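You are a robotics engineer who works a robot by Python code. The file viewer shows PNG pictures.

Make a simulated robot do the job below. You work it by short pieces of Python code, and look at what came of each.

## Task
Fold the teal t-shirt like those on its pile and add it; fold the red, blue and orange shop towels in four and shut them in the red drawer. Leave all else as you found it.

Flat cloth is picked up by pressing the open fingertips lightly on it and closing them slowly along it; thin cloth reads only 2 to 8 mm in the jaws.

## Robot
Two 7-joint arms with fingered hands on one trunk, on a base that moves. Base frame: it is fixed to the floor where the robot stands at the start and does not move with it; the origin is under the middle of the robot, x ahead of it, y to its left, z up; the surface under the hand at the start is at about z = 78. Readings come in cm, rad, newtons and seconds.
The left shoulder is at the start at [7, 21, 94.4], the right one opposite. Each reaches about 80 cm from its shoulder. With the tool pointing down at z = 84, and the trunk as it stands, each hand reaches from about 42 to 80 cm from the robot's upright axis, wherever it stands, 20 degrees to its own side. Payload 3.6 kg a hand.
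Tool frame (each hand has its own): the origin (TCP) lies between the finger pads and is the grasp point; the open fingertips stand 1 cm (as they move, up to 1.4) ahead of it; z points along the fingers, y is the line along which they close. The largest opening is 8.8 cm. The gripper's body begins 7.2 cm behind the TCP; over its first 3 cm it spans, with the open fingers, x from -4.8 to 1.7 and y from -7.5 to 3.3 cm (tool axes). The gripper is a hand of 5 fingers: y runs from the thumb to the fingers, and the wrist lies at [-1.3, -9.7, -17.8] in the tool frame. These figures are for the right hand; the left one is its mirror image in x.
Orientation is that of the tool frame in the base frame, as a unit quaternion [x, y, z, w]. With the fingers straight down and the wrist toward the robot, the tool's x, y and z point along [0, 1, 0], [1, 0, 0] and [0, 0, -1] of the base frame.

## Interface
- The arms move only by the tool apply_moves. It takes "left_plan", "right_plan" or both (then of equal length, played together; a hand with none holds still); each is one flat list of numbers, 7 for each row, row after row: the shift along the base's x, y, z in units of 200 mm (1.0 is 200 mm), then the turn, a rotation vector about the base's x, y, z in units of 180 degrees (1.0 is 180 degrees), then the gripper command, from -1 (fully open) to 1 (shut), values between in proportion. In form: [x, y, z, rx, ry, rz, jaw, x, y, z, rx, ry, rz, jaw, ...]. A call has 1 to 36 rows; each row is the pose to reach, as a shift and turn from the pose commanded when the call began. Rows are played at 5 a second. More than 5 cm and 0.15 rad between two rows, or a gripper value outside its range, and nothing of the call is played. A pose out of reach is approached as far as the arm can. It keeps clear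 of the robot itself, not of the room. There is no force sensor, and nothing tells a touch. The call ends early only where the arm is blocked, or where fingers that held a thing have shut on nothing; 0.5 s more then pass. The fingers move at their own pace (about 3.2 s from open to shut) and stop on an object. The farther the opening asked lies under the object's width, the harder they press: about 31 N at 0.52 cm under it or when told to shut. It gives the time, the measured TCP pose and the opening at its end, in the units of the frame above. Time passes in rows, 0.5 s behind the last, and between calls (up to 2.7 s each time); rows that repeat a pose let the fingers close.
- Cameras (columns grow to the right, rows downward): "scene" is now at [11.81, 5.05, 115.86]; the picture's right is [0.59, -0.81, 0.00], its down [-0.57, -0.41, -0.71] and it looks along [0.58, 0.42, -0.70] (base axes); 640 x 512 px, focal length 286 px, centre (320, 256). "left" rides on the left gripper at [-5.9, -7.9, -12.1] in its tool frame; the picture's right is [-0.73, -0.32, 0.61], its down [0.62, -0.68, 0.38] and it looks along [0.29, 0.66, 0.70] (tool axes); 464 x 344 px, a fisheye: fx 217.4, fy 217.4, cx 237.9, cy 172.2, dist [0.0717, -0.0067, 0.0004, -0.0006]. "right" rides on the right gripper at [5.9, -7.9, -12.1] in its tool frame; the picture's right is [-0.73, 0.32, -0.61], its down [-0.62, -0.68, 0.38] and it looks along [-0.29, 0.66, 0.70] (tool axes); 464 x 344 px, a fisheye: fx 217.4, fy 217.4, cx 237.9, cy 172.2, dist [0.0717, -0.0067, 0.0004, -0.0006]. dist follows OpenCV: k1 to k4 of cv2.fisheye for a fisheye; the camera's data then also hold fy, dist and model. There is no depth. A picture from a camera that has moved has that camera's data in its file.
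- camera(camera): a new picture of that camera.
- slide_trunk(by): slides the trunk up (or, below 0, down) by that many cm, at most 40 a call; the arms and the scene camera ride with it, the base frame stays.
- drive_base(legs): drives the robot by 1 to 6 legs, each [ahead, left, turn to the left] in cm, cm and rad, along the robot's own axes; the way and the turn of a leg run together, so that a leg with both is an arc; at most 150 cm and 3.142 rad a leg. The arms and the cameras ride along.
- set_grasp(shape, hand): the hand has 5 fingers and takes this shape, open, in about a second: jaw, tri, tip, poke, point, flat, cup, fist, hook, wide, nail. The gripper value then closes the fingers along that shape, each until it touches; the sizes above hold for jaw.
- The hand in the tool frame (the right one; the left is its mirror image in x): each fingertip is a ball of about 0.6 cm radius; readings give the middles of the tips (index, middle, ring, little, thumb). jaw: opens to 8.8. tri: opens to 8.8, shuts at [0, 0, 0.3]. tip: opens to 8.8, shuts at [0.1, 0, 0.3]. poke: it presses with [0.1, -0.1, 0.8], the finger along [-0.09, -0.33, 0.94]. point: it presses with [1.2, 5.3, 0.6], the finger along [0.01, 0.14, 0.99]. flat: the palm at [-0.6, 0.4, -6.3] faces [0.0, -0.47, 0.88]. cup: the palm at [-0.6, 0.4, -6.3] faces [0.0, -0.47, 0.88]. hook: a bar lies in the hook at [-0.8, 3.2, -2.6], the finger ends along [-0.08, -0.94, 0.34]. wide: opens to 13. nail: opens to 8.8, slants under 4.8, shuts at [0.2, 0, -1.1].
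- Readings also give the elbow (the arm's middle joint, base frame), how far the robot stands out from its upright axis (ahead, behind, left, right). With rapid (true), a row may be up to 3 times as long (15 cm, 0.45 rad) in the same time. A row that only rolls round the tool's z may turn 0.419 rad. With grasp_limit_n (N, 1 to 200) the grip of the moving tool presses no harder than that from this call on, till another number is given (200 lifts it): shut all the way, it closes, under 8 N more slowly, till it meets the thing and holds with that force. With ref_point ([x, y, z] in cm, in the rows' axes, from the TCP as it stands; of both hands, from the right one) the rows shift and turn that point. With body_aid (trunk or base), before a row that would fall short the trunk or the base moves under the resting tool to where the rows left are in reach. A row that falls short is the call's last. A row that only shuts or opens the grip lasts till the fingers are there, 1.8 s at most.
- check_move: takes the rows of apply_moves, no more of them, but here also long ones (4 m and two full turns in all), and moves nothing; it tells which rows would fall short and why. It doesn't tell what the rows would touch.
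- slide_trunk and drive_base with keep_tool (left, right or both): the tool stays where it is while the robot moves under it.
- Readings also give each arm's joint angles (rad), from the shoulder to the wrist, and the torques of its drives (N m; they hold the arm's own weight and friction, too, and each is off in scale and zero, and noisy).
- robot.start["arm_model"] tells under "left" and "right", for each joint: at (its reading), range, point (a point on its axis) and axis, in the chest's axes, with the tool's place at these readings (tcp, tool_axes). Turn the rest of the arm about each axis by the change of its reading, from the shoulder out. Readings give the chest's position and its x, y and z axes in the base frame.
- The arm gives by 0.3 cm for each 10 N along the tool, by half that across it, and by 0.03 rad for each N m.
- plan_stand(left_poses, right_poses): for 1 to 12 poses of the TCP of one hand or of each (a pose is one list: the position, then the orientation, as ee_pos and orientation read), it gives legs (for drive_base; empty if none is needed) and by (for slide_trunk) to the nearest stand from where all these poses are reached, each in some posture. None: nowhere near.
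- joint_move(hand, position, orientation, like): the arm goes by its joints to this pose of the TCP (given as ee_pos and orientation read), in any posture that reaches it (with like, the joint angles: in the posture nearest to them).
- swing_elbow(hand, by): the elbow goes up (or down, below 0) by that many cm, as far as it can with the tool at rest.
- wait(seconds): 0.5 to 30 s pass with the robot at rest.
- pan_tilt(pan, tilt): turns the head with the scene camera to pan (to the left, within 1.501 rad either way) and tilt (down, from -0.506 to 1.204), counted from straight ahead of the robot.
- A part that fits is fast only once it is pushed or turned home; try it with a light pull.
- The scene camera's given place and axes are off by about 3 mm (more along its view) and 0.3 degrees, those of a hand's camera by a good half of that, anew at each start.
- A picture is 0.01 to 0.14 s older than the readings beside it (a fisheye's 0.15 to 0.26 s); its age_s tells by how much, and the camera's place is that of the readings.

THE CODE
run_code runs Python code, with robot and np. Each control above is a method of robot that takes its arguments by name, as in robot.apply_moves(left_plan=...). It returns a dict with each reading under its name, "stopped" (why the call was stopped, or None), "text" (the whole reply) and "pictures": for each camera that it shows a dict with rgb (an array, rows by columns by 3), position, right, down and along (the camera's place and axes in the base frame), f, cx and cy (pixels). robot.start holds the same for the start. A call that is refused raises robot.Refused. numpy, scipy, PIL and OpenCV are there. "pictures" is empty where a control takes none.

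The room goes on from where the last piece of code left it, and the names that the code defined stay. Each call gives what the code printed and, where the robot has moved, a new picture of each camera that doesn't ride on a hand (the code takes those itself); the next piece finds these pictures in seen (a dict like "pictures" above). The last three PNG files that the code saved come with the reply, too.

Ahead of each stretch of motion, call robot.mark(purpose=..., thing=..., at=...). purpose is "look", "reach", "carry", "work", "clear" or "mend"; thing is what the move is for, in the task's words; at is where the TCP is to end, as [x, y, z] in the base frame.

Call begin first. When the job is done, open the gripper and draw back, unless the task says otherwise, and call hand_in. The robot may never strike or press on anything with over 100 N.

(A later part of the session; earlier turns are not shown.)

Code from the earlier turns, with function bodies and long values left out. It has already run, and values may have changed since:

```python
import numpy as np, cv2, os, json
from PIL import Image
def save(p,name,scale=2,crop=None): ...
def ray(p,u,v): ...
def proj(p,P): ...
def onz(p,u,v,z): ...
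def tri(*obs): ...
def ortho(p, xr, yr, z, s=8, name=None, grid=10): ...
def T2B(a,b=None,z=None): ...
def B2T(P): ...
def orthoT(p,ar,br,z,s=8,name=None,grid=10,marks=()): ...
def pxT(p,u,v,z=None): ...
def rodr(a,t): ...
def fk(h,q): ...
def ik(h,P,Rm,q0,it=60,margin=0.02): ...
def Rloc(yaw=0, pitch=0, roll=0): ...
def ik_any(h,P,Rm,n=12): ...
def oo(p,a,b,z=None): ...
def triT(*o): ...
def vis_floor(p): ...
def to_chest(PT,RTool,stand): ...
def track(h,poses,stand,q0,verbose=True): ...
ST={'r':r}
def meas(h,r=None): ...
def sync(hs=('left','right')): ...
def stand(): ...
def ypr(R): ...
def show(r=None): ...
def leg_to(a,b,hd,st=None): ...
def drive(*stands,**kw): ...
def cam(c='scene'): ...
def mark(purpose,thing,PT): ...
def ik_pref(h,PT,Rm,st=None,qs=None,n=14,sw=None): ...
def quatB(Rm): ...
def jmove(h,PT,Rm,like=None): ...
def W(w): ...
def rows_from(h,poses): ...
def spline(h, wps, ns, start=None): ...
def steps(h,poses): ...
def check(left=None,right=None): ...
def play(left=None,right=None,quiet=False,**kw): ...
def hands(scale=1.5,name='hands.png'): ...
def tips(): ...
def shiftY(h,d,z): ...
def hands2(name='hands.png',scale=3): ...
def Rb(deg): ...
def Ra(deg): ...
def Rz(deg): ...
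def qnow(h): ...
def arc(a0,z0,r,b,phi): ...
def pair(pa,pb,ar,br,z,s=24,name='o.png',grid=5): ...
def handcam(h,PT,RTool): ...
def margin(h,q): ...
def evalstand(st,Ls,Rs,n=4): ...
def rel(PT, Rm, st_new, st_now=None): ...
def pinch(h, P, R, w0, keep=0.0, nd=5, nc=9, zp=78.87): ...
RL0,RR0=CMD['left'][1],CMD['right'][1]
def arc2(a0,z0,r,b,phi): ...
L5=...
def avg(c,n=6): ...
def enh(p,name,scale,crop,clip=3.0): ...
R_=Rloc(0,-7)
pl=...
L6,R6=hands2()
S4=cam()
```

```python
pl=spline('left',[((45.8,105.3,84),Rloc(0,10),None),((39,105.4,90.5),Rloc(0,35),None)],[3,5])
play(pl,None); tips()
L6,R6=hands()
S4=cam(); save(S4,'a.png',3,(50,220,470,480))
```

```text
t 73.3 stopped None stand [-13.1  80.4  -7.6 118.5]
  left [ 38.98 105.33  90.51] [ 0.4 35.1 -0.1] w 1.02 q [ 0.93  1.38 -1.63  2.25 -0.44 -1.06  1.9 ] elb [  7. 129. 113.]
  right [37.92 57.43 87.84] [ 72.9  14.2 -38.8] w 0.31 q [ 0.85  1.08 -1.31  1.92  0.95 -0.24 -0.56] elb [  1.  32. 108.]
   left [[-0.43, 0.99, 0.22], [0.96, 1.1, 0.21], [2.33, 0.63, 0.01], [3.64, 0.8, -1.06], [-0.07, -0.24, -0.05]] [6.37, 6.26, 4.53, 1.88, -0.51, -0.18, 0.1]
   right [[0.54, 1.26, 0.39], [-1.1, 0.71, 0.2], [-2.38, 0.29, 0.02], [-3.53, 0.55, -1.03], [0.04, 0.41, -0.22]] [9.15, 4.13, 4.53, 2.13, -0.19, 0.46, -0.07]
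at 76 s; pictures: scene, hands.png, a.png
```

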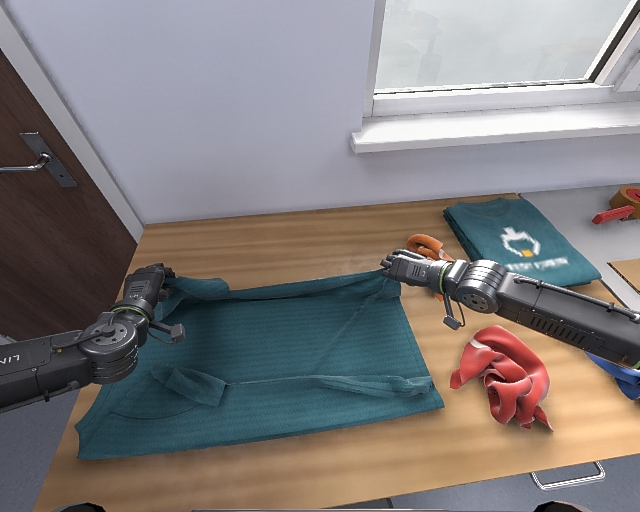

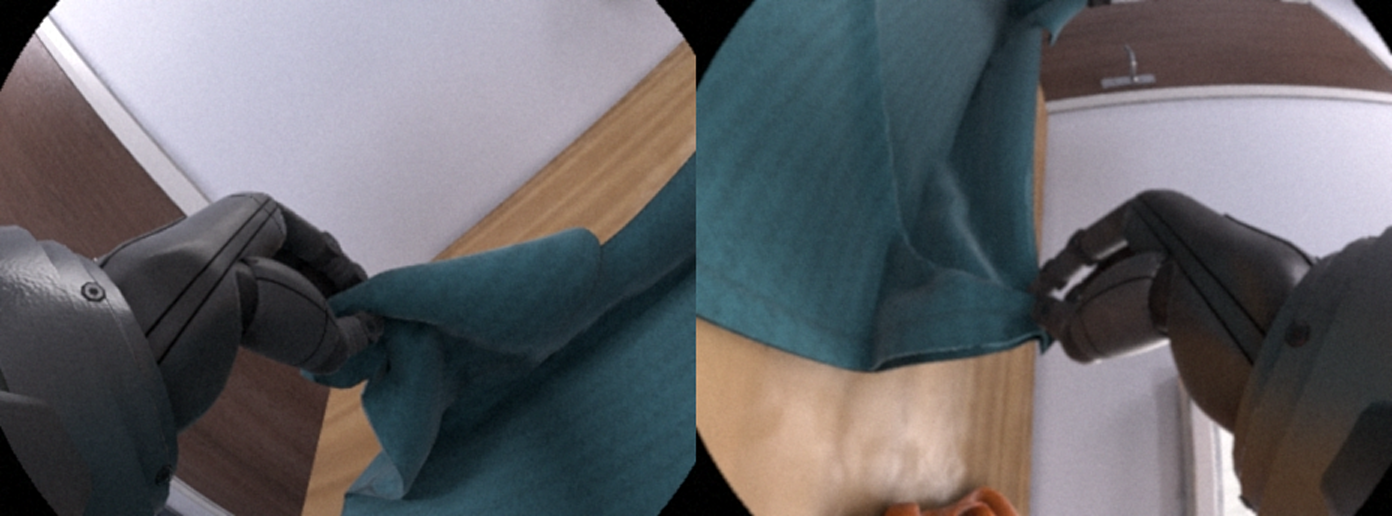

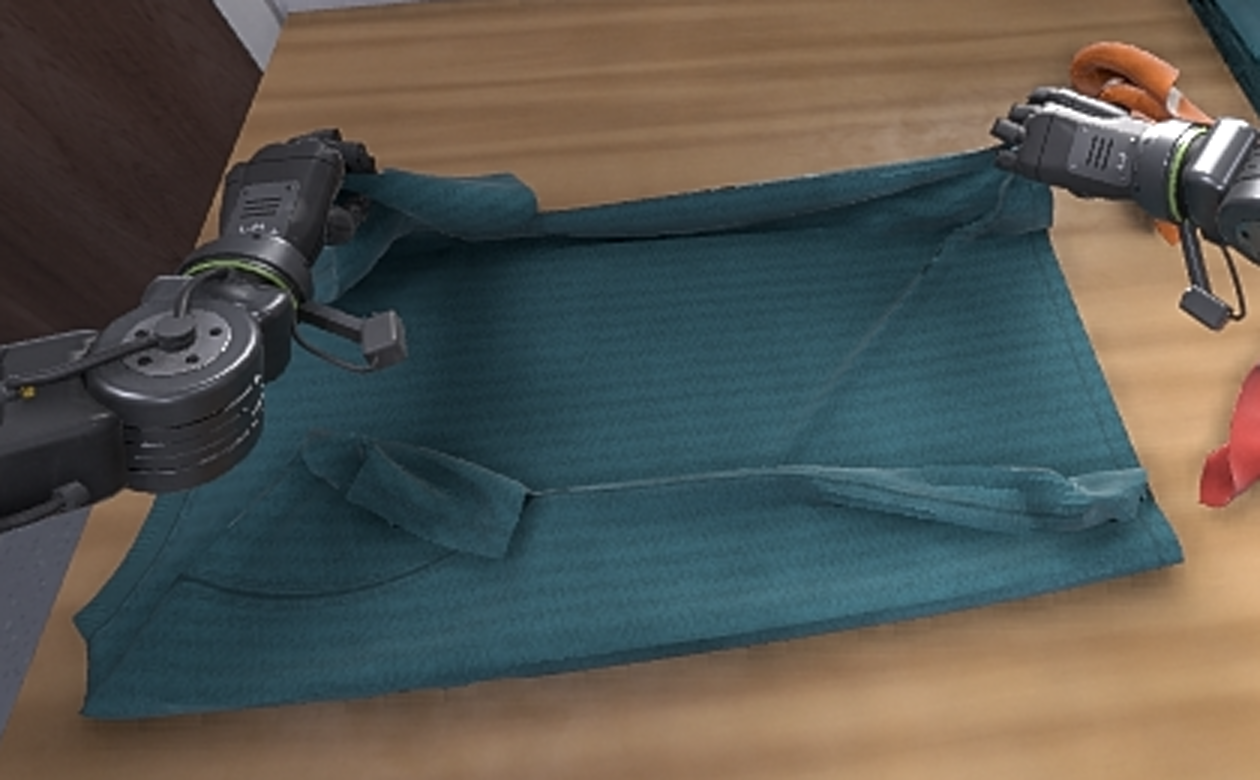

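```python
mark('work','teal t-shirt',(26,105.5,84))
pl=spline('left',[((32,105.5,90.3),Rloc(0,45),None),((26.3,105.5,84.5),Rloc(0,47),None)],[4,5])
pr=spline('right',[((34.3,57.3,86.3),Rb(-45)@RR0,None),((31.6,57.0,82.5),Rb(-45)@RR0,None)],[4,5])
c=check(pl,pr)
if 'every row is in reach' in c['text']:
    play(pl,pr); tips()
    L5,R5=hands()
    S4=cam(); orthoT(S4,(-5,70),(35,130),78.8,11,'o.png')
```

```text
every row is in reach
left fingertips at the last pose, as now bent (base frame): [[56.1, 126.2, 85.1], [55.8, 127.6, 85.2], [55.0, 128.8, 85.0], [54.1, 130.0, 85.8], [54.9, 126.4, 84.3]]
right fingertips at the last pose, as now bent (base frame): [[70.8, 81.8, 82.2], [71.9, 80.9, 83.3], [72.6, 80.2, 84.1], [72.9, 79.9, 85.7], [70.8, 80.8, 82.7]]
t 79.3 stopped None stand [-13.1  80.4  -7.6 118.4]
  left [ 26.19 105.51  84.53] [ 0.2 47.1 -0.1] w 0.72 q [ 0.18  1.32 -1.44  2.25 -1.18 -1.41  2.17] elb [  3. 129. 108.]
  right [31.51 56.99 82.5 ] [ 73.8  15.3 -42.7] w 0.3 q [ 0.33  1.1  -0.97  1.99  0.52 -0.12 -0.41] elb [ -5.  32. 104.]
   left [[-0.46, 0.98, 0.39], [0.88, 0.98, 0.29], [2.3, 0.45, -0.06], [3.64, 0.69, -0.96], [-0.07, -0.24, -0.05]] [2.99, 8.52, 1.75, 3.29, -0.49, -0.38, 0.03]
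   right [[0.54, 1.26, 0.39], [-1.1, 0.71, 0.2], [-2.38, 0.29, 0.02], [-3.53, 0.55, -1.03], [0.04, 0.41, -0.22]] [6.11, 6.12, 3.53, 3.09, -0.11, 0.45, -0.13]
at 80 s; pictures: scene, hands.png, o.png
```

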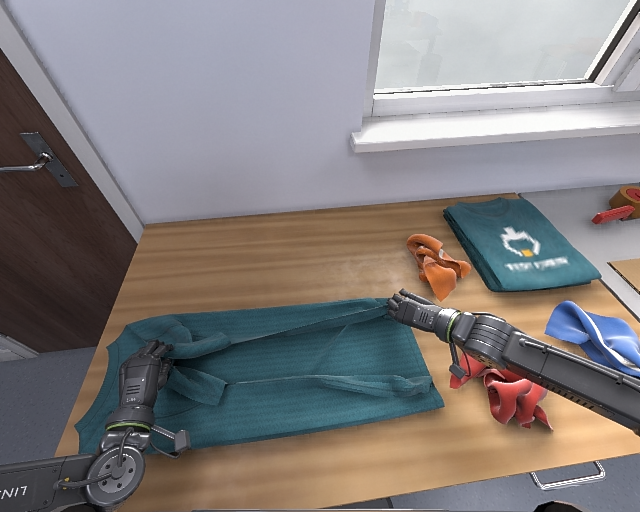

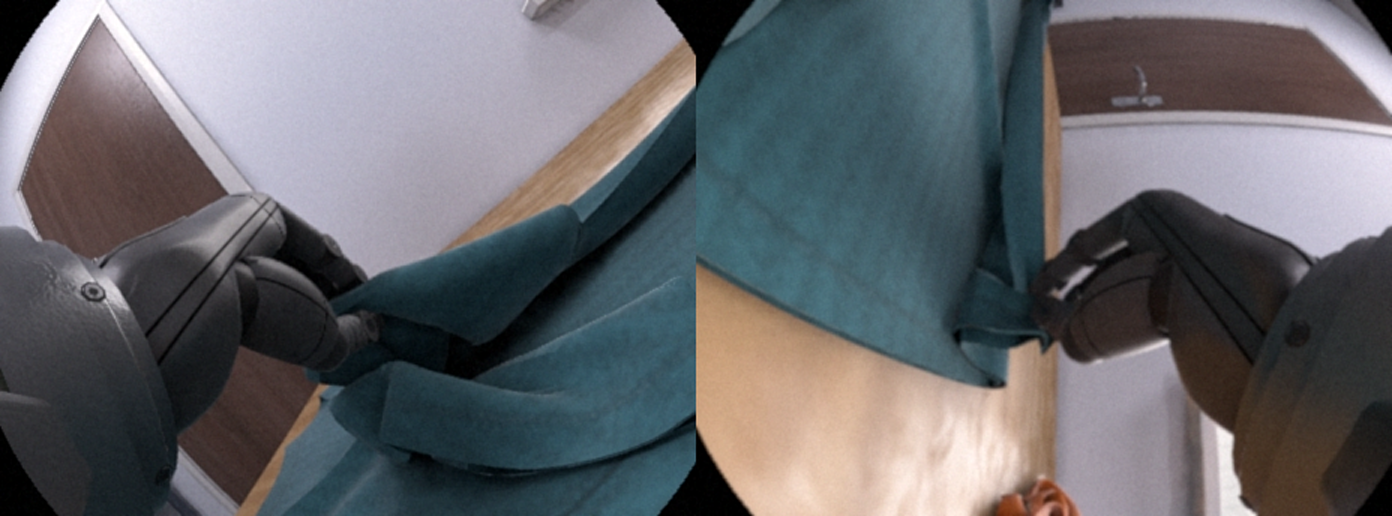

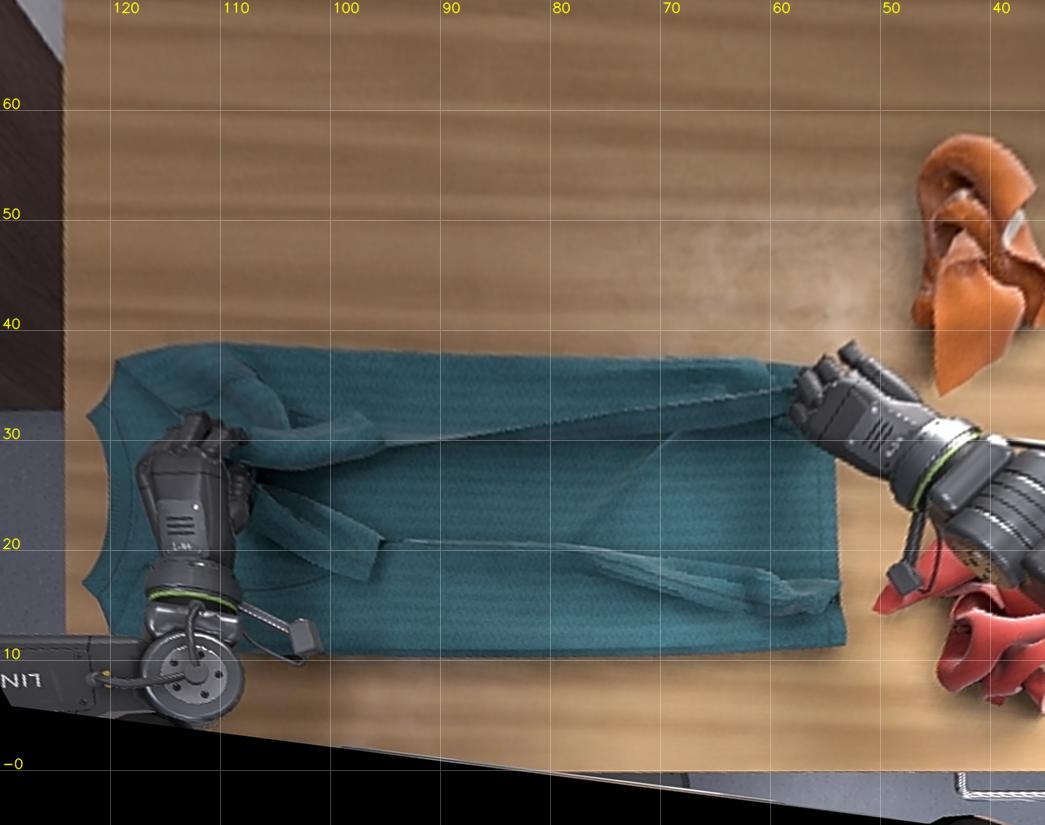

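```python
pl=spline('left',[((22.3,105.5,82.8),Rloc(-5,36),None)],[5])
pr=spline('right',[((28.3,56.6,81.3),Rb(-42)@RR0,None)],[5])
c=check(pl,pr)
if 'every row is in reach' in c['text']:
    play(pl,pr); tips()
    L5,R5=hands()
    S4=cam(); orthoT(S4,(-5,70),(35,130),78.8,11,'o.png')
```

```text
every row is in reach
left fingertips at the last pose, as now bent (base frame): [[52.3, 125.3, 83.1], [52.0, 126.7, 83.2], [51.2, 128.0, 83.1], [50.6, 129.2, 84.0], [51.0, 125.5, 82.7]]
right fingertips at the last pose, as now bent (base frame): [[67.7, 80.6, 81.0], [68.8, 79.8, 82.0], [69.6, 79.1, 82.8], [69.9, 78.9, 84.4], [67.6, 79.7, 81.5]]
t 81.5 stopped None stand [-13.1  80.4  -7.6 118.5]
  left [ 22.27 105.51  82.82] [-4.9 36.   0.2] w 0.64 q [ 0.07  1.42 -1.4   2.33 -1.13 -1.27  2.16] elb [  2. 130. 111.]
  right [28.28 56.6  81.33] [ 73.1  14.7 -39.7] w 0.3 q [ 0.21  1.15 -0.92  2.04  0.5  -0.12 -0.39] elb [ -7.  31. 105.]
   left [[-0.46, 0.98, 0.39], [0.88, 0.98, 0.29], [2.32, 0.42, 0.05], [3.59, 0.62, -0.99], [-0.2, -0.34, 0.0]] [2.17, 9.63, 1.47, 2.87, -0.45, -0.36, 0.09]
   right [[0.54, 1.26, 0.39], [-1.1, 0.71, 0.2], [-2.38, 0.29, 0.02], [-3.53, 0.55, -1.03], [0.04, 0.41, -0.22]] [6.13, 7.64, 2.84, 3.16, -0.02, 0.4, -0.1]
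at 82 s; pictures: scene, hands.png, o.png
```

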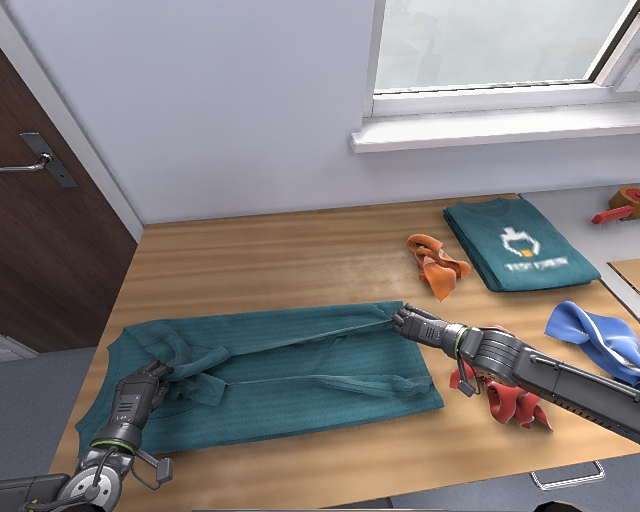

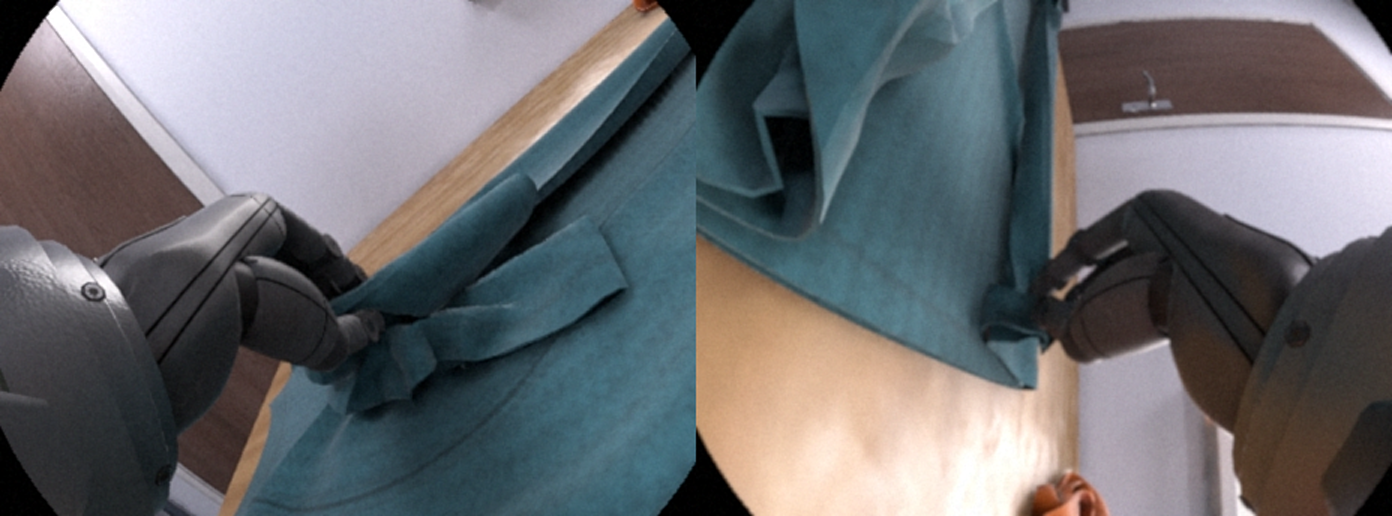

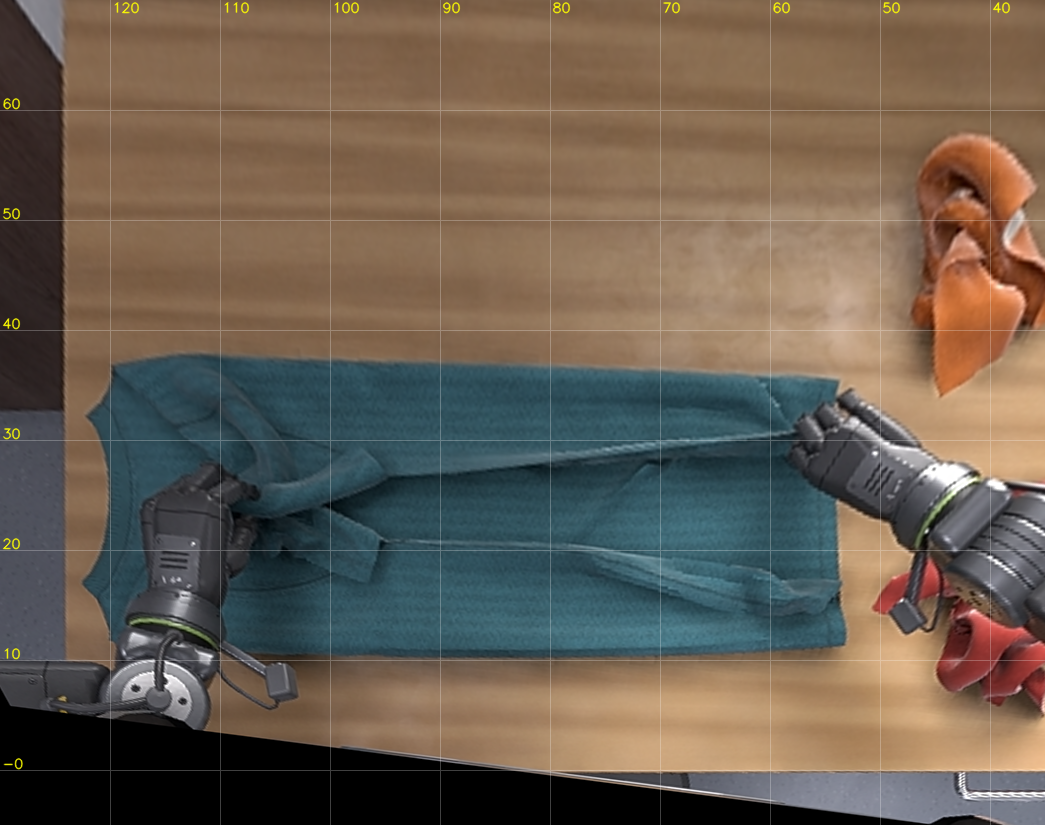

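```python
mark('clear','teal t-shirt',(20,108,92))
pl=spline('left',[((22.0,105.5,83.2),Rloc(-5,33),W(3.0)),((20.5,105.5,85.5),Rloc(-8,25),W(4.5)),((24,112,94),Rloc(-20,5),W(6))],[5,3,5])
pr=spline('right',[((27.6,56.6,81.6),Rb(-40)@RR0,W(3.0)),((25,56.6,84),Rb(-30)@RR0,W(4.5)),((24,54,92),Rb(-5)@RR0,W(6))],[5,3,5])
c=check(pl,pr)
if 'every row is in reach' in c['text']:
    play(pl,pr)
    L5,R5=hands()
    S4=cam(); orthoT(S4,(-5,70),(35,130),78.8,11,'o.png')
```

```text
left hand would fall short: row 9, 10, 11, 12, 13 (row 9: joint 4 at its end (1 is at the shoulder); short by 1.4 cm and 0.087 rad; another posture of the arm reaches the last pose; with body_aid the robot looks for a place from which the rows are in reach)
left fingertips at the last pose, as now bent (base frame): [[52.4, 131.7, 93.7], [52.5, 133.1, 93.8], [52.1, 134.6, 94.1], [52.4, 135.8, 95.1], [51.1, 132.2, 94.0]]
right fingertips at the last pose, as now bent (base frame): [[63.8, 77.1, 91.6], [65.4, 76.3, 92.0], [66.5, 75.7, 92.2], [67.7, 75.7, 93.3], [64.1, 76.2, 92.2]]
at 82 s; pictures: scene
```

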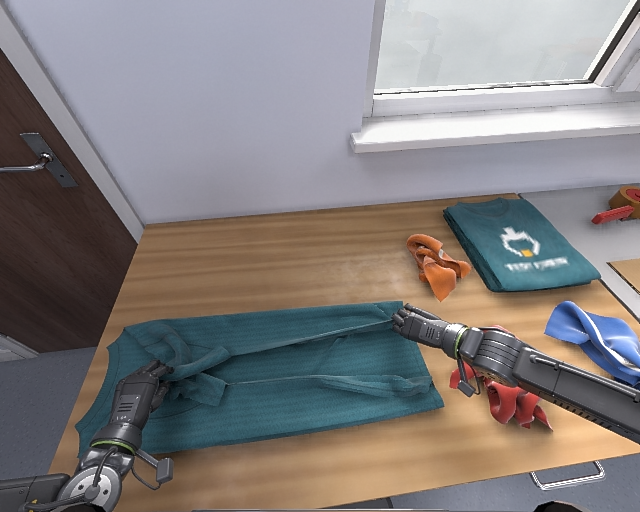

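```python
mark('clear','teal t-shirt',(38,98,92))
pl=spline('left',[((22.0,105.5,83.2),Rloc(-5,33),W(3.2)),((24,105.5,87.5),Rloc(-8,28),W(4.5)),((40,98,93),Rloc(-30,10),W(6))],[5,3,6])
pr=spline('right',[((27.6,56.6,81.6),Rb(-40)@RR0,W(3.0)),((25,56.6,84),Rb(-30)@RR0,W(4.5)),((20,52,92),Rloc(55,0),W(6))],[5,3,6])
c=check(pl,pr)
if 'every row is in reach' in c['text']:
    play(pl,pr)
    L5,R5=hands()
    S4=cam(); orthoT(S4,(-5,70),(35,130),78.8,11,'o.png')
```

```text
left hand would fall short: row 9, 10 (row 9: joint 4 at its end (1 is at the shoulder); short by 1.8 cm and 0.087 rad; another posture of the arm reaches the last pose; with body_aid the robot looks for a place from which the rows are in reach)
left fingertips at the last pose, as now bent (base frame): [[71.0, 121.4, 92.8], [71.4, 122.8, 92.9], [71.2, 124.3, 93.1], [71.6, 125.5, 94.1], [69.8, 122.1, 93.0]]
right fingertips at the last pose, as now bent (base frame): [[60.6, 74.3, 91.6], [62.0, 73.2, 91.8], [63.0, 72.4, 92.0], [64.3, 72.1, 93.0], [60.8, 73.4, 92.2]]
at 82 s; pictures: scene
```

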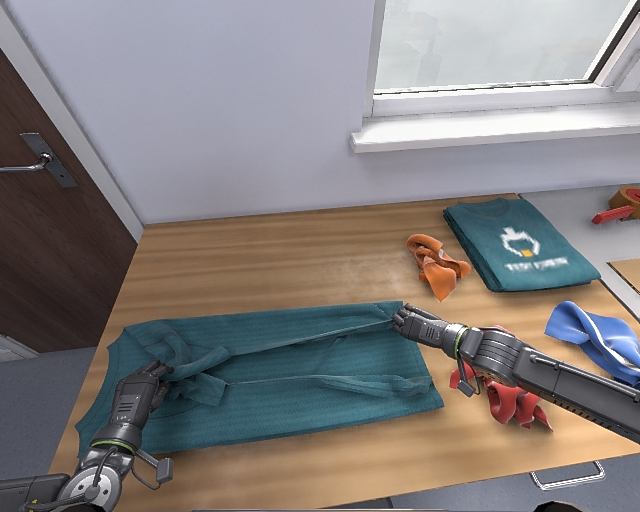

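```python
pl=spline('left',[((22.2,105.5,83.2),Rloc(-5,35),W(3.2)),((25,105.5,86.8),Rloc(-10,37),W(4.5)),((33,103,88.5),Rloc(-20,25),W(5.5)),((42,98,91),Rloc(-30,10),W(6))],[5,3,3,3])
c=check(pl,pr)
if 'every row is in reach' in c['text']:
    play(pl,pr)
    L5,R5=hands()
    S4=cam(); orthoT(S4,(-5,70),(35,130),78.8,11,'o.png')
```

```text
every row is in reach
left fingertips at the last pose, as now bent (base frame): [[72.9, 121.9, 90.8], [73.3, 123.2, 90.9], [73.1, 124.7, 91.1], [73.5, 126.0, 92.1], [71.7, 122.6, 91.0]]
right fingertips at the last pose, as now bent (base frame): [[60.6, 74.3, 91.6], [62.0, 73.2, 91.8], [63.0, 72.4, 92.0], [64.3, 72.1, 93.0], [60.8, 73.4, 92.2]]
t 85.2 stopped None stand [-13.1  80.4  -7.6 118.5]
  left [41.94 97.96 91.11] [-30.2  10.    0.3] w 5.88 q [ 0.85  1.2  -1.11  2.02  0.83 -0.74  0.58] elb [ 11. 126. 110.]
  right [19.92 51.97 92.05] [55.   0.2  0. ] w 5.93 q [ 0.7   1.53 -1.01  2.31  1.59 -0.74 -0.43] elb [ -9.  28. 117.]
at 85 s; pictures: scene, hands.png, o.png
```

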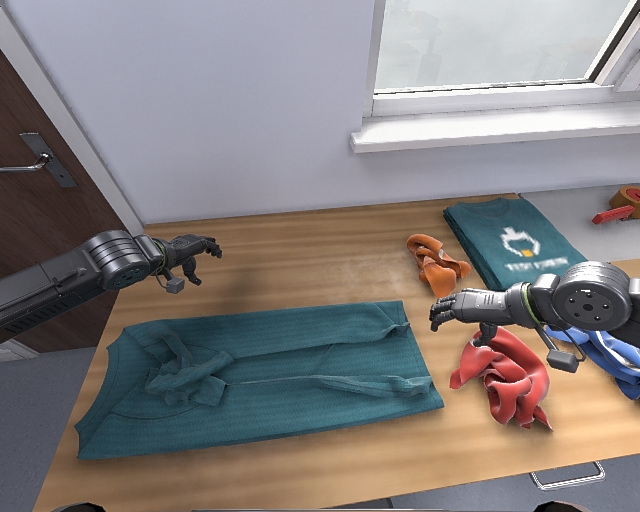

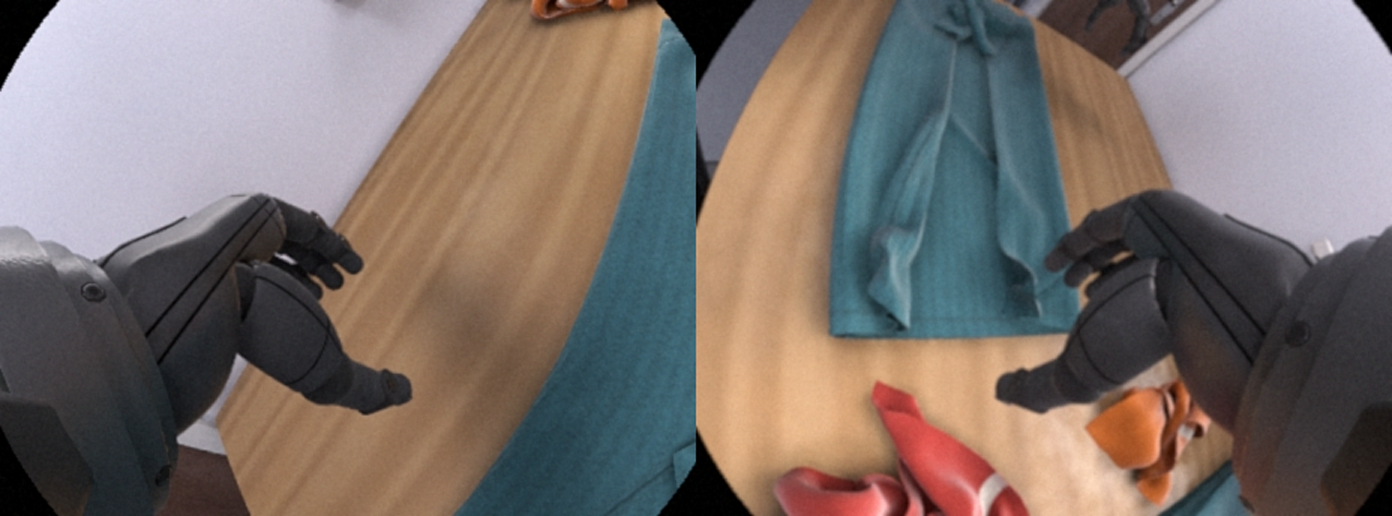

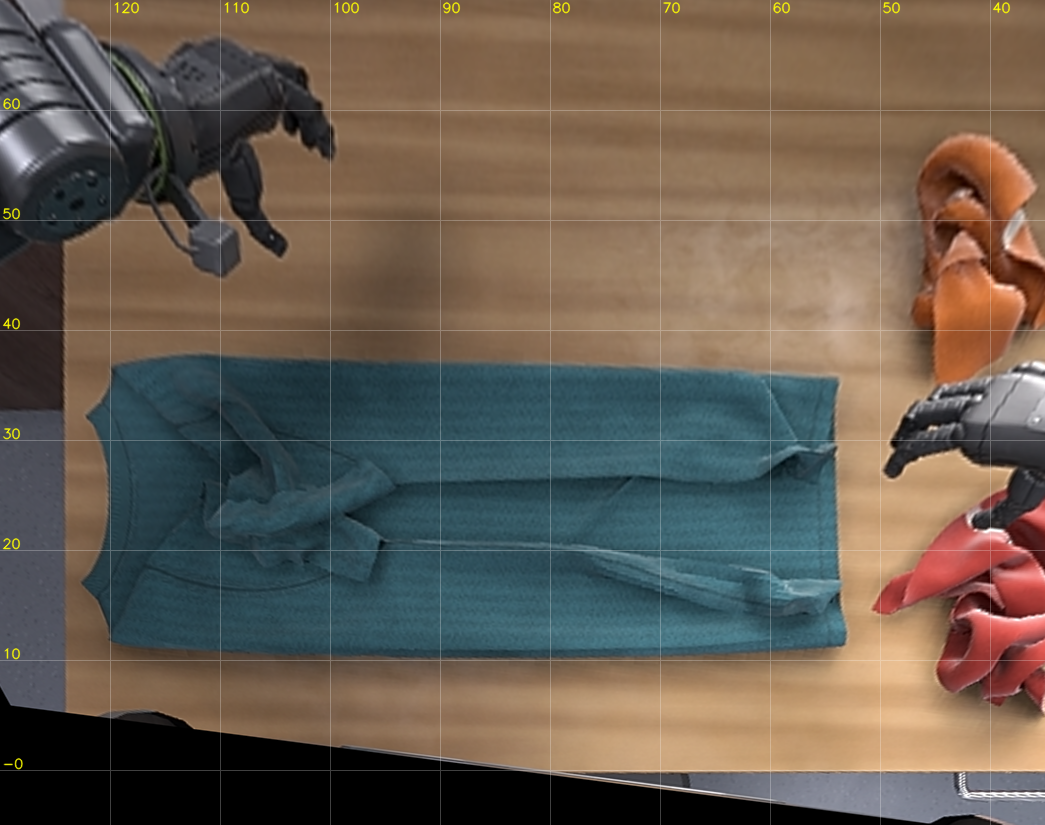

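```python
S5=avg('scene',4); R5=avg('right',4)
enh(S5,'a.png',7,(110,310,260,430))
enh(R5,'b.png',9,(130,0,250,70))
pair(S5,R5,(8,40),(50,124),79,14)
```

```text
at 85 s; pictures: a.png, b.png, o.png
```

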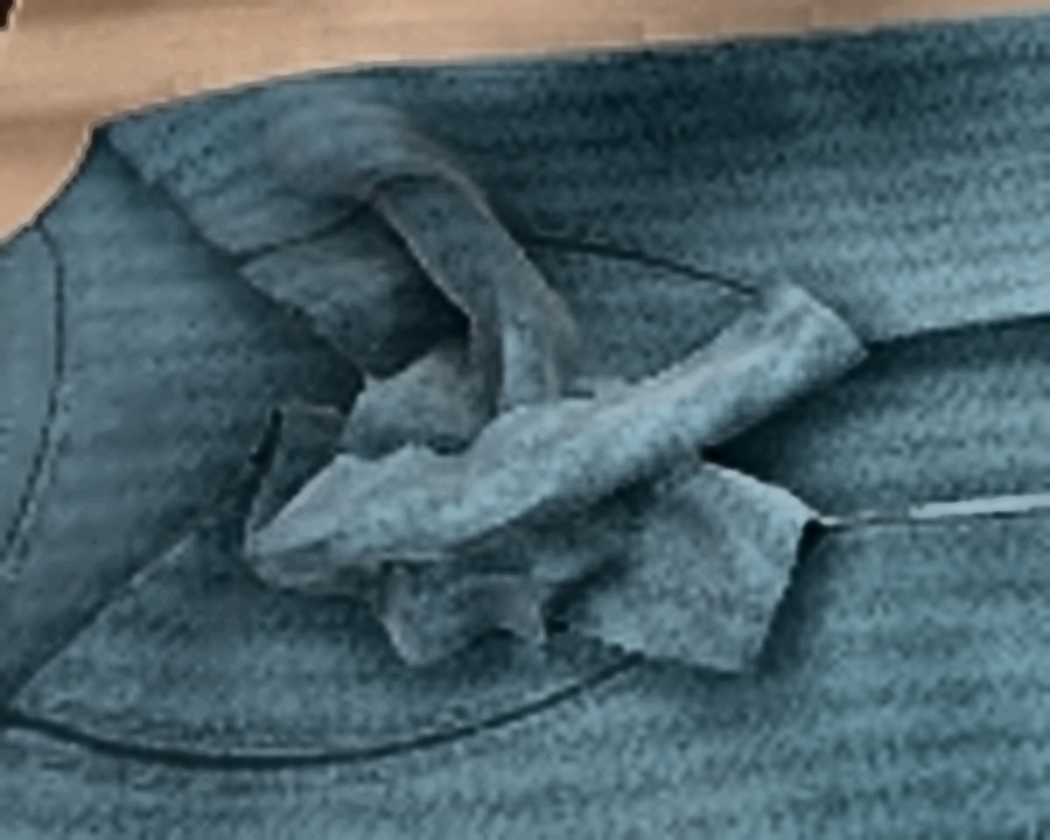

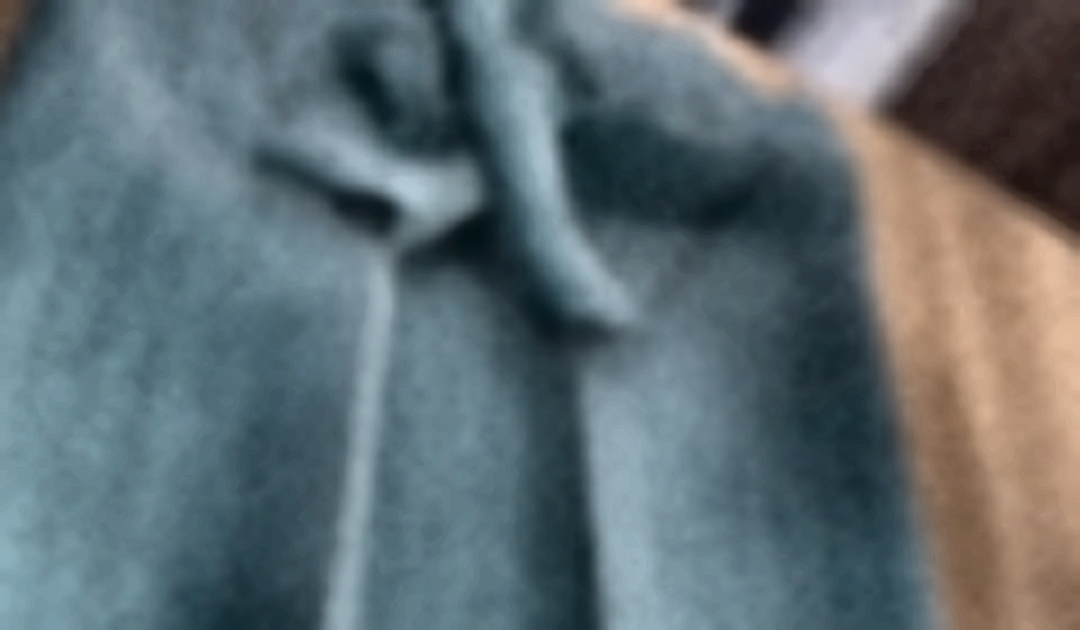

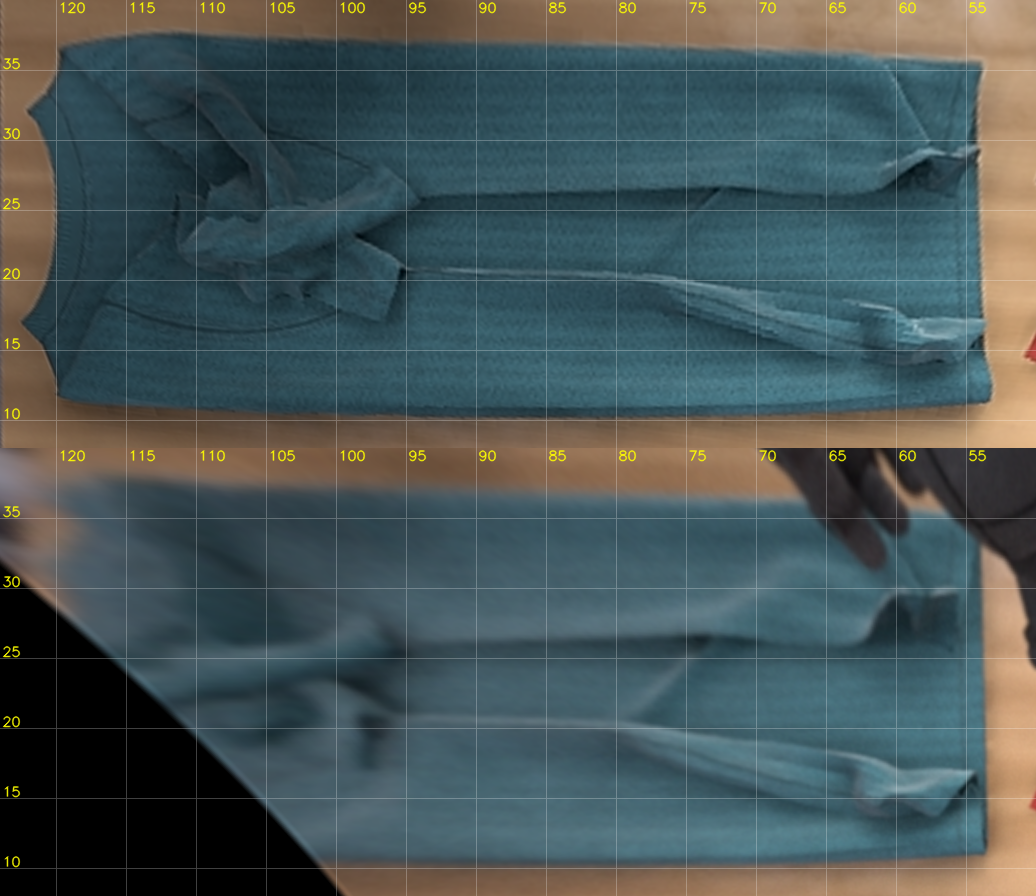

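```python
def evalstand2(st,Ls,Rs,n=4):
    out=[]
    for h,ps in(('left',Ls),('right',Rs)):
        for P,Rm in ps:
            b=ik_pref(h,P,Rm,st=st,n=n)
            if b:
                x=max(b,key=lambda x:margin(h,x[1])); out.append((round(margin(h,x[1]),2),x[2][3].round(0).astype(int).tolist()))
            else: out.append(None)
    return out
print('start')
for st in [(-25,68,-7,118.5),(-28,70,-7,118.5),(-25,72,-15,118.5)]:
    print(st,evalstand2(st,[((33.3,55.6,79),Rloc(0,-7)),((33.3,72,102),Ra(-20)@Rloc(0,-7))],[((13.3,55.4,79),Rloc(0,10)),((13.3,72,102),Ra(-20)@Rloc(0,10))]))
print('end')
for st in [(-25,102,-7,118.5),(-28,104,-7,118.5),(-28,106,0,118.5),(-28,104,-7,125)]:
    print(st,evalstand2(st,[((33.3,102,102),Ra(-20)@Rloc(0,-7)),((33.3,117,83),Ra(-45)@Rloc(0,-7))],[((13.3,102,102),Ra(-20)@Rloc(0,10)),((13.3,117,83),Ra(-45)@Rloc(0,10))]))
print('pick')
for st in [(-18,112,-60,118.5),(-15,112,-70,118.5),(-15,120,-70,125),(-20,105,-50,125)]:
    print(st,evalstand2(st,[((34,89,79),Rloc(180,0)),((34,89,79),Rloc(-135,0)),((34,89,79),Rloc(-90,0)),((34,100,113),Ra(-50)@Rloc(180,0))],[((13,89,79),Rloc(0,0)),((13,89,79),Rloc(-45,0)),((13,89,79),Rloc(-90,0)),((13,100,113),Ra(-50)@Rloc(0,0))]))
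print('lay')
for st in [(-21,17,0,118.5),(-21,17,0,125),(-16,28,-8,125)]:
    print(st,evalstand2(st,[((63,27,114),Rb(-70)@Rloc(-90,0)),((63,27,114),Rloc(0,55)),((35,27,84),Rb(-45)@Rloc(-90,0))],[((63,6,114),Rb(-70)@Rloc(90,0)),((63,6,114),Rloc(0,55)),((35,6,84),Rb(-45)@Rloc(90,0))]))
```

```text
start
(-25, 68, -7, 118.5) [(0.25, [34, 17, -13]), (0.46, [31, 40, 4]), (0.18, [8, -33, -29]), (0.08, [27, -9, 20])]
(-28, 70, -7, 118.5) [(0.17, [33, 11, -13]), (0.07, [33, 36, -8]), (0.18, [15, -37, -25]), (0.04, [31, -13, 17])]
(-25, 72, -15, 118.5) [(0.33, [36, 20, -9]), (0.14, [28, 42, -4]), (0.26, [9, -31, -29]), (0.06, [30, -11, 18])]
end
(-25, 102, -7, 118.5) [(0.12, [33, 37, -5]), (1.02, [22, 45, -12]), (0.03, [30, -13, 19]), None]
(-28, 104, -7, 118.5) [(0.18, [34, 34, -4]), (0.71, [22, 40, -19]), (0.04, [31, -16, 18]), None]
(-28, 106, 0, 118.5) [(0.11, [36, 26, -7]), (0.94, [30, 38, -12]), (0.04, [31, -21, 19]), None]
(-28, 104, -7, 125) [(0.42, [34, 35, -3]), (0.84, [23, 38, -19]), (0.14, [32, -12, 16]), None]
pick
(-18, 112, -60, 118.5) [(0.03, [26, 44, -9]), (0.41, [18, 47, -11]), (0.75, [14, 50, -8]), (0.07, [1, 50, 7]), (0.36, [30, -23, -21]), (0.06, [35, -13, -9]), None, None]
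(-15, 112, -70, 118.5) [(0.12, [17, 49, -8]), (0.68, [11, 51, -6]), (0.56, [9, 51, -3]), (0.11, [-8, 45, 12]), (0.42, [31, -20, -19]), (0.07, [7, -10, -29]), None, None]
(-15, 120, -70, 125) [(0.02, [25, 41, -15]), (0.6, [18, 46, -13]), (0.9, [14, 48, -13]), (0.22, [-2, 50, 0]), (0.49, [27, -21, -23]), (0.27, [32, -17, -18]), None, None]
(-20, 105, -50, 125) [(0.02, [30, 38, -12]), (0.35, [21, 43, -15]), (0.96, [17, 47, -13]), (0.02, [15, 43, 19]), (0.46, [31, -21, -19]), (0.12, [6, -10, -29]), None, None]
lay
(-21, 17, 0, 118.5) [None, (0.51, [37, 22, -6]), (0.77, [27, 41, -11]), None, (0.6, [37, -24, -4]), (0.77, [27, -42, -11])]
(-21, 17, 0, 125) [None, (0.5, [36, 21, -9]), (0.95, [25, 39, -17]), None, (0.51, [36, -22, -9]), (0.95, [27, -40, -15])]
(-16, 28, -8, 125) [(0.86, [36, 32, -1]), (0.55, [34, 23, -15]), (0.72, [25, 38, -17]), (0.36, [37, -24, 0]), (0.58, [34, -25, -13]), (0.92, [20, -42, -19])]
at 85 s; pictures: none, as the robot has not moved
```

```python
print('start')
for st in [(-27,62,-7,126),(-25,66,-10,126),(-24,62,-5,128)]:
    print(st,evalstand2(st,[((33.3,55.6,79),Rloc(0,-7)),((33.3,68,98),Ra(-20)@Rloc(0,-7))],[((13.3,55.4,79),Rloc(0,10)),((13.3,68,98),Ra(-20)@Rloc(0,10))]))
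print('end')
for st in [(-27,112,-7,126),(-27,120,-7,126),(-27,128,-7,126),(-27,128,-20,126),(-24,112,10,126)]:
    print(st,evalstand2(st,[((33.3,104,98),Ra(-20)@Rloc(0,-7)),((33.3,117,83),Ra(-45)@Rloc(0,-7))],[((13.3,104,98),Ra(-20)@Rloc(0,10)),((13.3,117,83),Ra(-45)@Rloc(0,10)),((13.3,117,83),Ra(-30)@Rloc(0,0))]))
print('pick')
for st in [(-20,130,-45,118),(-20,130,-45,126),(-15,138,-55,118),(-8,143,-65,116),(5,146,-75,116),(-22,122,-35,126),(-22,112,-25,126)]:
    print(st,evalstand2(st,[((33,89,79),Rloc(-90,0)),((33,100,113),Rloc(-90,50))],[((14,89,79),Rloc(-90,0)),((14,89,79),Rloc(-65,0)),((14,100,113),Rloc(-90,50))]))
```

```text
start
(-27, 62, -7, 126) [(0.42, [32, 19, -17]), (0.14, [27, 36, -18]), (0.34, [10, -27, -30]), None]
(-25, 66, -10, 126) [(0.38, [32, 19, -18]), (0.44, [30, 40, -7]), (0.32, [12, -32, -28]), None]
(-24, 62, -5, 128) [(0.42, [33, 18, -17]), (0.41, [29, 39, -11]), (0.29, [11, -31, -29]), None]
end
(-27, 112, -7, 126) [(0.18, [33, 27, -15]), (1.04, [26, 37, -18]), (0.07, [35, -15, 12]), None, None]
(-27, 120, -7, 126) [(0.33, [36, 22, -10]), (0.82, [27, 31, -21]), (0.04, [35, -24, 11]), (0.06, [8, -12, -29]), (0.04, [7, -10, -29])]
(-27, 128, -7, 126) [(0.19, [35, 12, -9]), (0.66, [31, 26, -18]), (0.03, [32, -38, 7]), (0.05, [8, -19, -31]), (0.04, [7, -16, -30])]
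(-27, 128, -20, 126) [(0.24, [35, 24, -11]), (0.95, [24, 35, -21]), (0.04, [34, -35, 1]), (0.22, [8, -14, -30]), (0.08, [35, -10, -4])]
(-24, 112, 10, 126) [(0.28, [34, 16, -13]), (0.63, [29, 25, -21]), None, None, (0.02, [35, -8, -3])]
pick
(-20, 130, -45, 118) [(0.67, [35, 26, -12]), (0.64, [22, 43, -15]), (0.13, [38, -20, -2]), (0.05, [16, -11, -28]), None]
(-20, 130, -45, 126) [None, (0.68, [22, 47, -2]), (0.07, [35, -21, -12]), (0.2, [34, -26, -14]), None]
(-15, 138, -55, 118) [(0.71, [34, 27, -12]), (0.52, [21, 47, -9]), (0.03, [36, -24, -9]), (0.11, [32, -29, -16]), None]
(-8, 143, -65, 116) [(0.55, [31, 31, -16]), (0.34, [22, 37, -22]), (0.25, [37, -22, -4]), (0.32, [35, -28, -10]), None]
(5, 146, -75, 116) [(0.49, [30, 34, -15]), (0.07, [22, 44, -13]), (0.09, [20, -12, -26]), (0.28, [30, -32, -17]), (0.03, [19, -11, 26])]
(-22, 122, -35, 126) [None, (0.53, [25, 46, 1]), (0.04, [36, -20, -10]), (0.16, [12, -13, -29]), None]
(-22, 112, -25, 126) [(0.55, [32, 23, -17]), (0.69, [22, 42, -16]), (0.02, [36, -18, -8]), (0.03, [36, -21, -9]), None]
at 85 s; pictures: none, as the robot has not moved
```

```python
SEEDS=[np.array(x) for x in ([0.5,0.8,-0.8,1.8,0.4,-1.0,0.8],[1.2,0.6,-1.4,1.2,1.4,-0.9,0.0],[0.6,0.1,-0.5,1.5,0.3,-0.8,-0.3])]
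def quick(h,P,Rm,st):
    Pc,Rc=to_chest(P,Rm,st); best=None
    for q0 in SEEDS:
        q,ep,er,pts=ik(h,Pc,Rc,q0,it=25)
        if ep<0.15 and er<0.01:
            m=margin(h,q)
            if pts[3][2]>8 or abs(pts[3][1])<18: m=min(m,0.05)
            if best is None or m>best: best=m
    return -1 if best is None else round(best,2)
def scan(stands,Ls,Rs,top=6):
    res=[]
    for st in stands:
        ms=[]
        for h,ps in(('right',Rs),('left',Ls)):
            for P,Rm in ps:
                ms.append(quick(h,P,Rm,st))
                if ms[-1]<0: break
            if ms[-1]<0: break
        if ms[-1]>=0: res.append((min(ms),st,ms))
    res.sort(key=lambda x:-x[0])
    for r_ in res[:top]: print(r_)
    return res
import itertools,time
t=time.time()
RLh=Rloc(-90,-5); RRh=Rloc(-10,8)
print('start')
r1=scan(itertools.product((-28,-22),(75,85,95),(-30,-45),(118,126)),[((33.5,56,79),RLh),((33.5,68,98),Ra(-30)@RLh)],[((13.3,55.4,79),RRh),((13.3,68,98),Ra(-30)@RRh)],8)
print('end')
r2=scan(itertools.product((-30,-24),(125,135,145),(-30,-45),(118,126)),[((33.5,104,98),Ra(-35)@RLh),((33.5,116,83),Ra(-45)@RLh)],[((13.3,104,98),Ra(-35)@RRh),((13.3,117,83),Ra(-45)@RRh)],8)
print('pick')
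r3=scan(itertools.product((-28,-22),(112,120,128),(-30,-45,-55),(118,126)),[((34,89,79),Rloc(-100)),((34,97,100),Ra(-35)@Rloc(-100))],[((13,89,79),Rloc(-30)),((13,97,100),Ra(-35)@Rloc(-30))],8)
print(time.time()-t)
```

```text
start
(0.05, (-22, 85, -30, 118), [0.38, 0.05, 0.57, 0.78])
(0.05, (-22, 95, -45, 118), [0.67, 0.05, 0.56, 0.78])
(0.03, (-28, 85, -45, 118), [0.51, 0.03, 0.58, 0.72])
(0.03, (-28, 85, -45, 126), [0.61, 0.03, 0.16, 0.68])
(0.03, (-22, 85, -45, 126), [0.62, 0.03, 0.77, 0.72])
(0.02, (-22, 85, -45, 118), [0.44, 0.02, 0.66, 0.61])
end
(0.16, (-24, 145, -45, 126), [0.2, 0.16, 0.94, 0.75])
(0.05, (-30, 135, -30, 118), [0.05, 0.05, 0.61, 0.48])
(0.05, (-30, 135, -45, 126), [0.05, 0.05, 0.78, 0.45])
(0.05, (-30, 145, -45, 118), [0.14, 0.05, 0.71, 0.57])
(0.05, (-24, 125, -45, 126), [0.05, 0.05, 0.68, 0.58])
(0.05, (-24, 135, -30, 118), [0.05, 0.05, 0.8, 0.63])
(0.05, (-24, 135, -30, 126), [0.05, 0.05, 0.83, 0.59])
(0.05, (-24, 135, -45, 118), [0.05, 0.05, 0.95, 0.86])
pick
(0.05, (-22, 128, -55, 118), [0.39, 0.05, 0.64, 0.74])
(0.04, (-22, 128, -55, 126), [0.56, 0.04, 0.31, 0.66])
(0.02, (-22, 120, -30, 118), [0.08, 0.02, 0.34, 0.72])
(0.02, (-22, 128, -45, 118), [0.33, 0.02, 0.38, 0.85])
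2.253465414047241
at 85 s; pictures: none, as the robot has not moved
```

```python
def base_ok(st):
    a,b,hd,_=st; Rr=Rz(hd)[:2,:2]
    for leg in ((4.3,120),(4,2.3),(6,-5.6),(70,120)):
        d=Rr.T@(np.array(leg)-[a,b])
        if -33<d[0]<28 and abs(d[1])<31: return False
    da=max(0-a,0); db=max(b-125,0)
    return np.hypot(da,db)>=13
G=lambda *a:[s for s in itertools.product(*a) if base_ok(s)]
for ry in (-10,-35):
    RRh=Rloc(ry,8)
    print('right yaw',ry,'start')
    r1=scan(G((-40,-34,-28,-22),(65,75,85,95,105),(-20,-30,-45,-55),(118,126,134)),[((33.5,56,79),RLh),((33.5,68,96),Ra(-30)@RLh)],[((13.3,55.4,79),RRh),((13.3,68,96),Ra(-30)@RRh)],4)
    print('end')
    r2=scan(G((-40,-34,-28,-22),(115,125,135,145,155),(-20,-30,-45,-55),(118,126,134)),[((33.5,104,96),Ra(-35)@RLh),((33.5,116,83),Ra(-45)@RLh)],[((13.3,104,96),Ra(-35)@RRh),((13.3,117,83),Ra(-45)@RRh)],6)
for ry in (-30,-60):
    print('pick',ry)
    r3=scan(G((-34,-28,-22,-14,-5,5,15),(104,112,120,128,136,144,150),(-30,-45,-55,-65,-80),(110,118,126)),[((34,89,79),Rloc(-100)),((34,100,100),Ra(-45)@Rloc(-100))],[((13,89,79),Rloc(ry)),((13,100,100),Ra(-45)@Rloc(ry))],8)
```

```text
right yaw -10 start
(0.05, (-22, 75, -30, 134), [0.63, 0.05, 0.16, 0.68])
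(0.05, (-22, 75, -45, 134), [0.54, 0.05, 0.89, 0.71])
(0.05, (-22, 75, -55, 134), [0.05, 0.05, 1.03, 0.84])
(0.05, (-22, 85, -45, 126), [0.62, 0.05, 0.77, 0.69])
end
(0.44, (-22, 155, -55, 126), [0.52, 0.44, 0.79, 0.8])
(0.35, (-22, 155, -45, 118), [0.35, 0.43, 0.6, 0.77])
(0.32, (-28, 155, -55, 118), [0.49, 0.32, 0.54, 0.7])
(0.25, (-22, 155, -55, 118), [0.42, 0.25, 0.96, 1.05])
(0.24, (-22, 145, -55, 126), [0.3, 0.24, 1.0, 0.89])
(0.14, (-22, 145, -45, 126), [0.24, 0.14, 0.95, 0.83])
right yaw -35 start
(0.05, (-22, 95, -55, 126), [0.55, 0.05, 0.54, 0.8])
(0.03, (-22, 85, -55, 126), [0.37, 0.03, 0.87, 0.66])
(0.03, (-22, 85, -55, 134), [0.05, 0.03, 0.7, 0.86])
(0.02, (-22, 85, -45, 126), [0.3, 0.02, 0.77, 0.69])
end
(0.28, (-22, 155, -55, 126), [0.31, 0.28, 0.79, 0.8])
(0.12, (-22, 155, -55, 118), [0.15, 0.12, 0.96, 1.05])
(0.05, (-28, 145, -45, 126), [0.05, 0.05, 0.67, 0.45])
(0.05, (-28, 145, -55, 126), [0.05, 0.05, 0.83, 0.65])
(0.05, (-28, 155, -55, 118), [0.23, 0.05, 0.54, 0.7])
(0.05, (-22, 135, -20, 126), [0.05, 0.05, 0.53, 0.5])
pick -30
(0.41, (5, 150, -80, 126), [0.56, 0.41, 0.74, 0.45])
(0.18, (5, 150, -80, 118), [0.72, 0.18, 0.77, 0.3])
(0.12, (5, 150, -80, 110), [0.59, 0.12, 0.61, 0.22])
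(0.07, (-5, 150, -80, 110), [0.47, 0.07, 0.64, 0.4])
(0.05, (-14, 144, -65, 110), [0.55, 0.05, 0.57, 0.64])
(0.05, (-5, 150, -80, 118), [0.05, 0.12, 0.79, 0.48])
(0.04, (-5, 150, -65, 110), [0.6, 0.04, 0.47, 0.6])
(0.03, (-22, 136, -55, 110), [0.42, 0.03, 0.41, 0.77])
pick -60
(0.18, (5, 150, -80, 126), [0.6, 0.18, 0.74, 0.45])
(0.05, (-5, 150, -80, 110), [0.45, 0.05, 0.64, 0.4])
(0.05, (-5, 150, -80, 118), [0.05, 0.05, 0.79, 0.48])
(0.05, (5, 150, -80, 118), [0.59, 0.05, 0.77, 0.3])
(0.04, (-5, 150, -65, 110), [0.36, 0.04, 0.47, 0.6])
(0.04, (5, 150, -80, 110), [0.44, 0.04, 0.61, 0.22])
(0.03, (-14, 144, -65, 110), [0.25, 0.03, 0.57, 0.64])
at 85 s; pictures: none, as the robot has not moved
```

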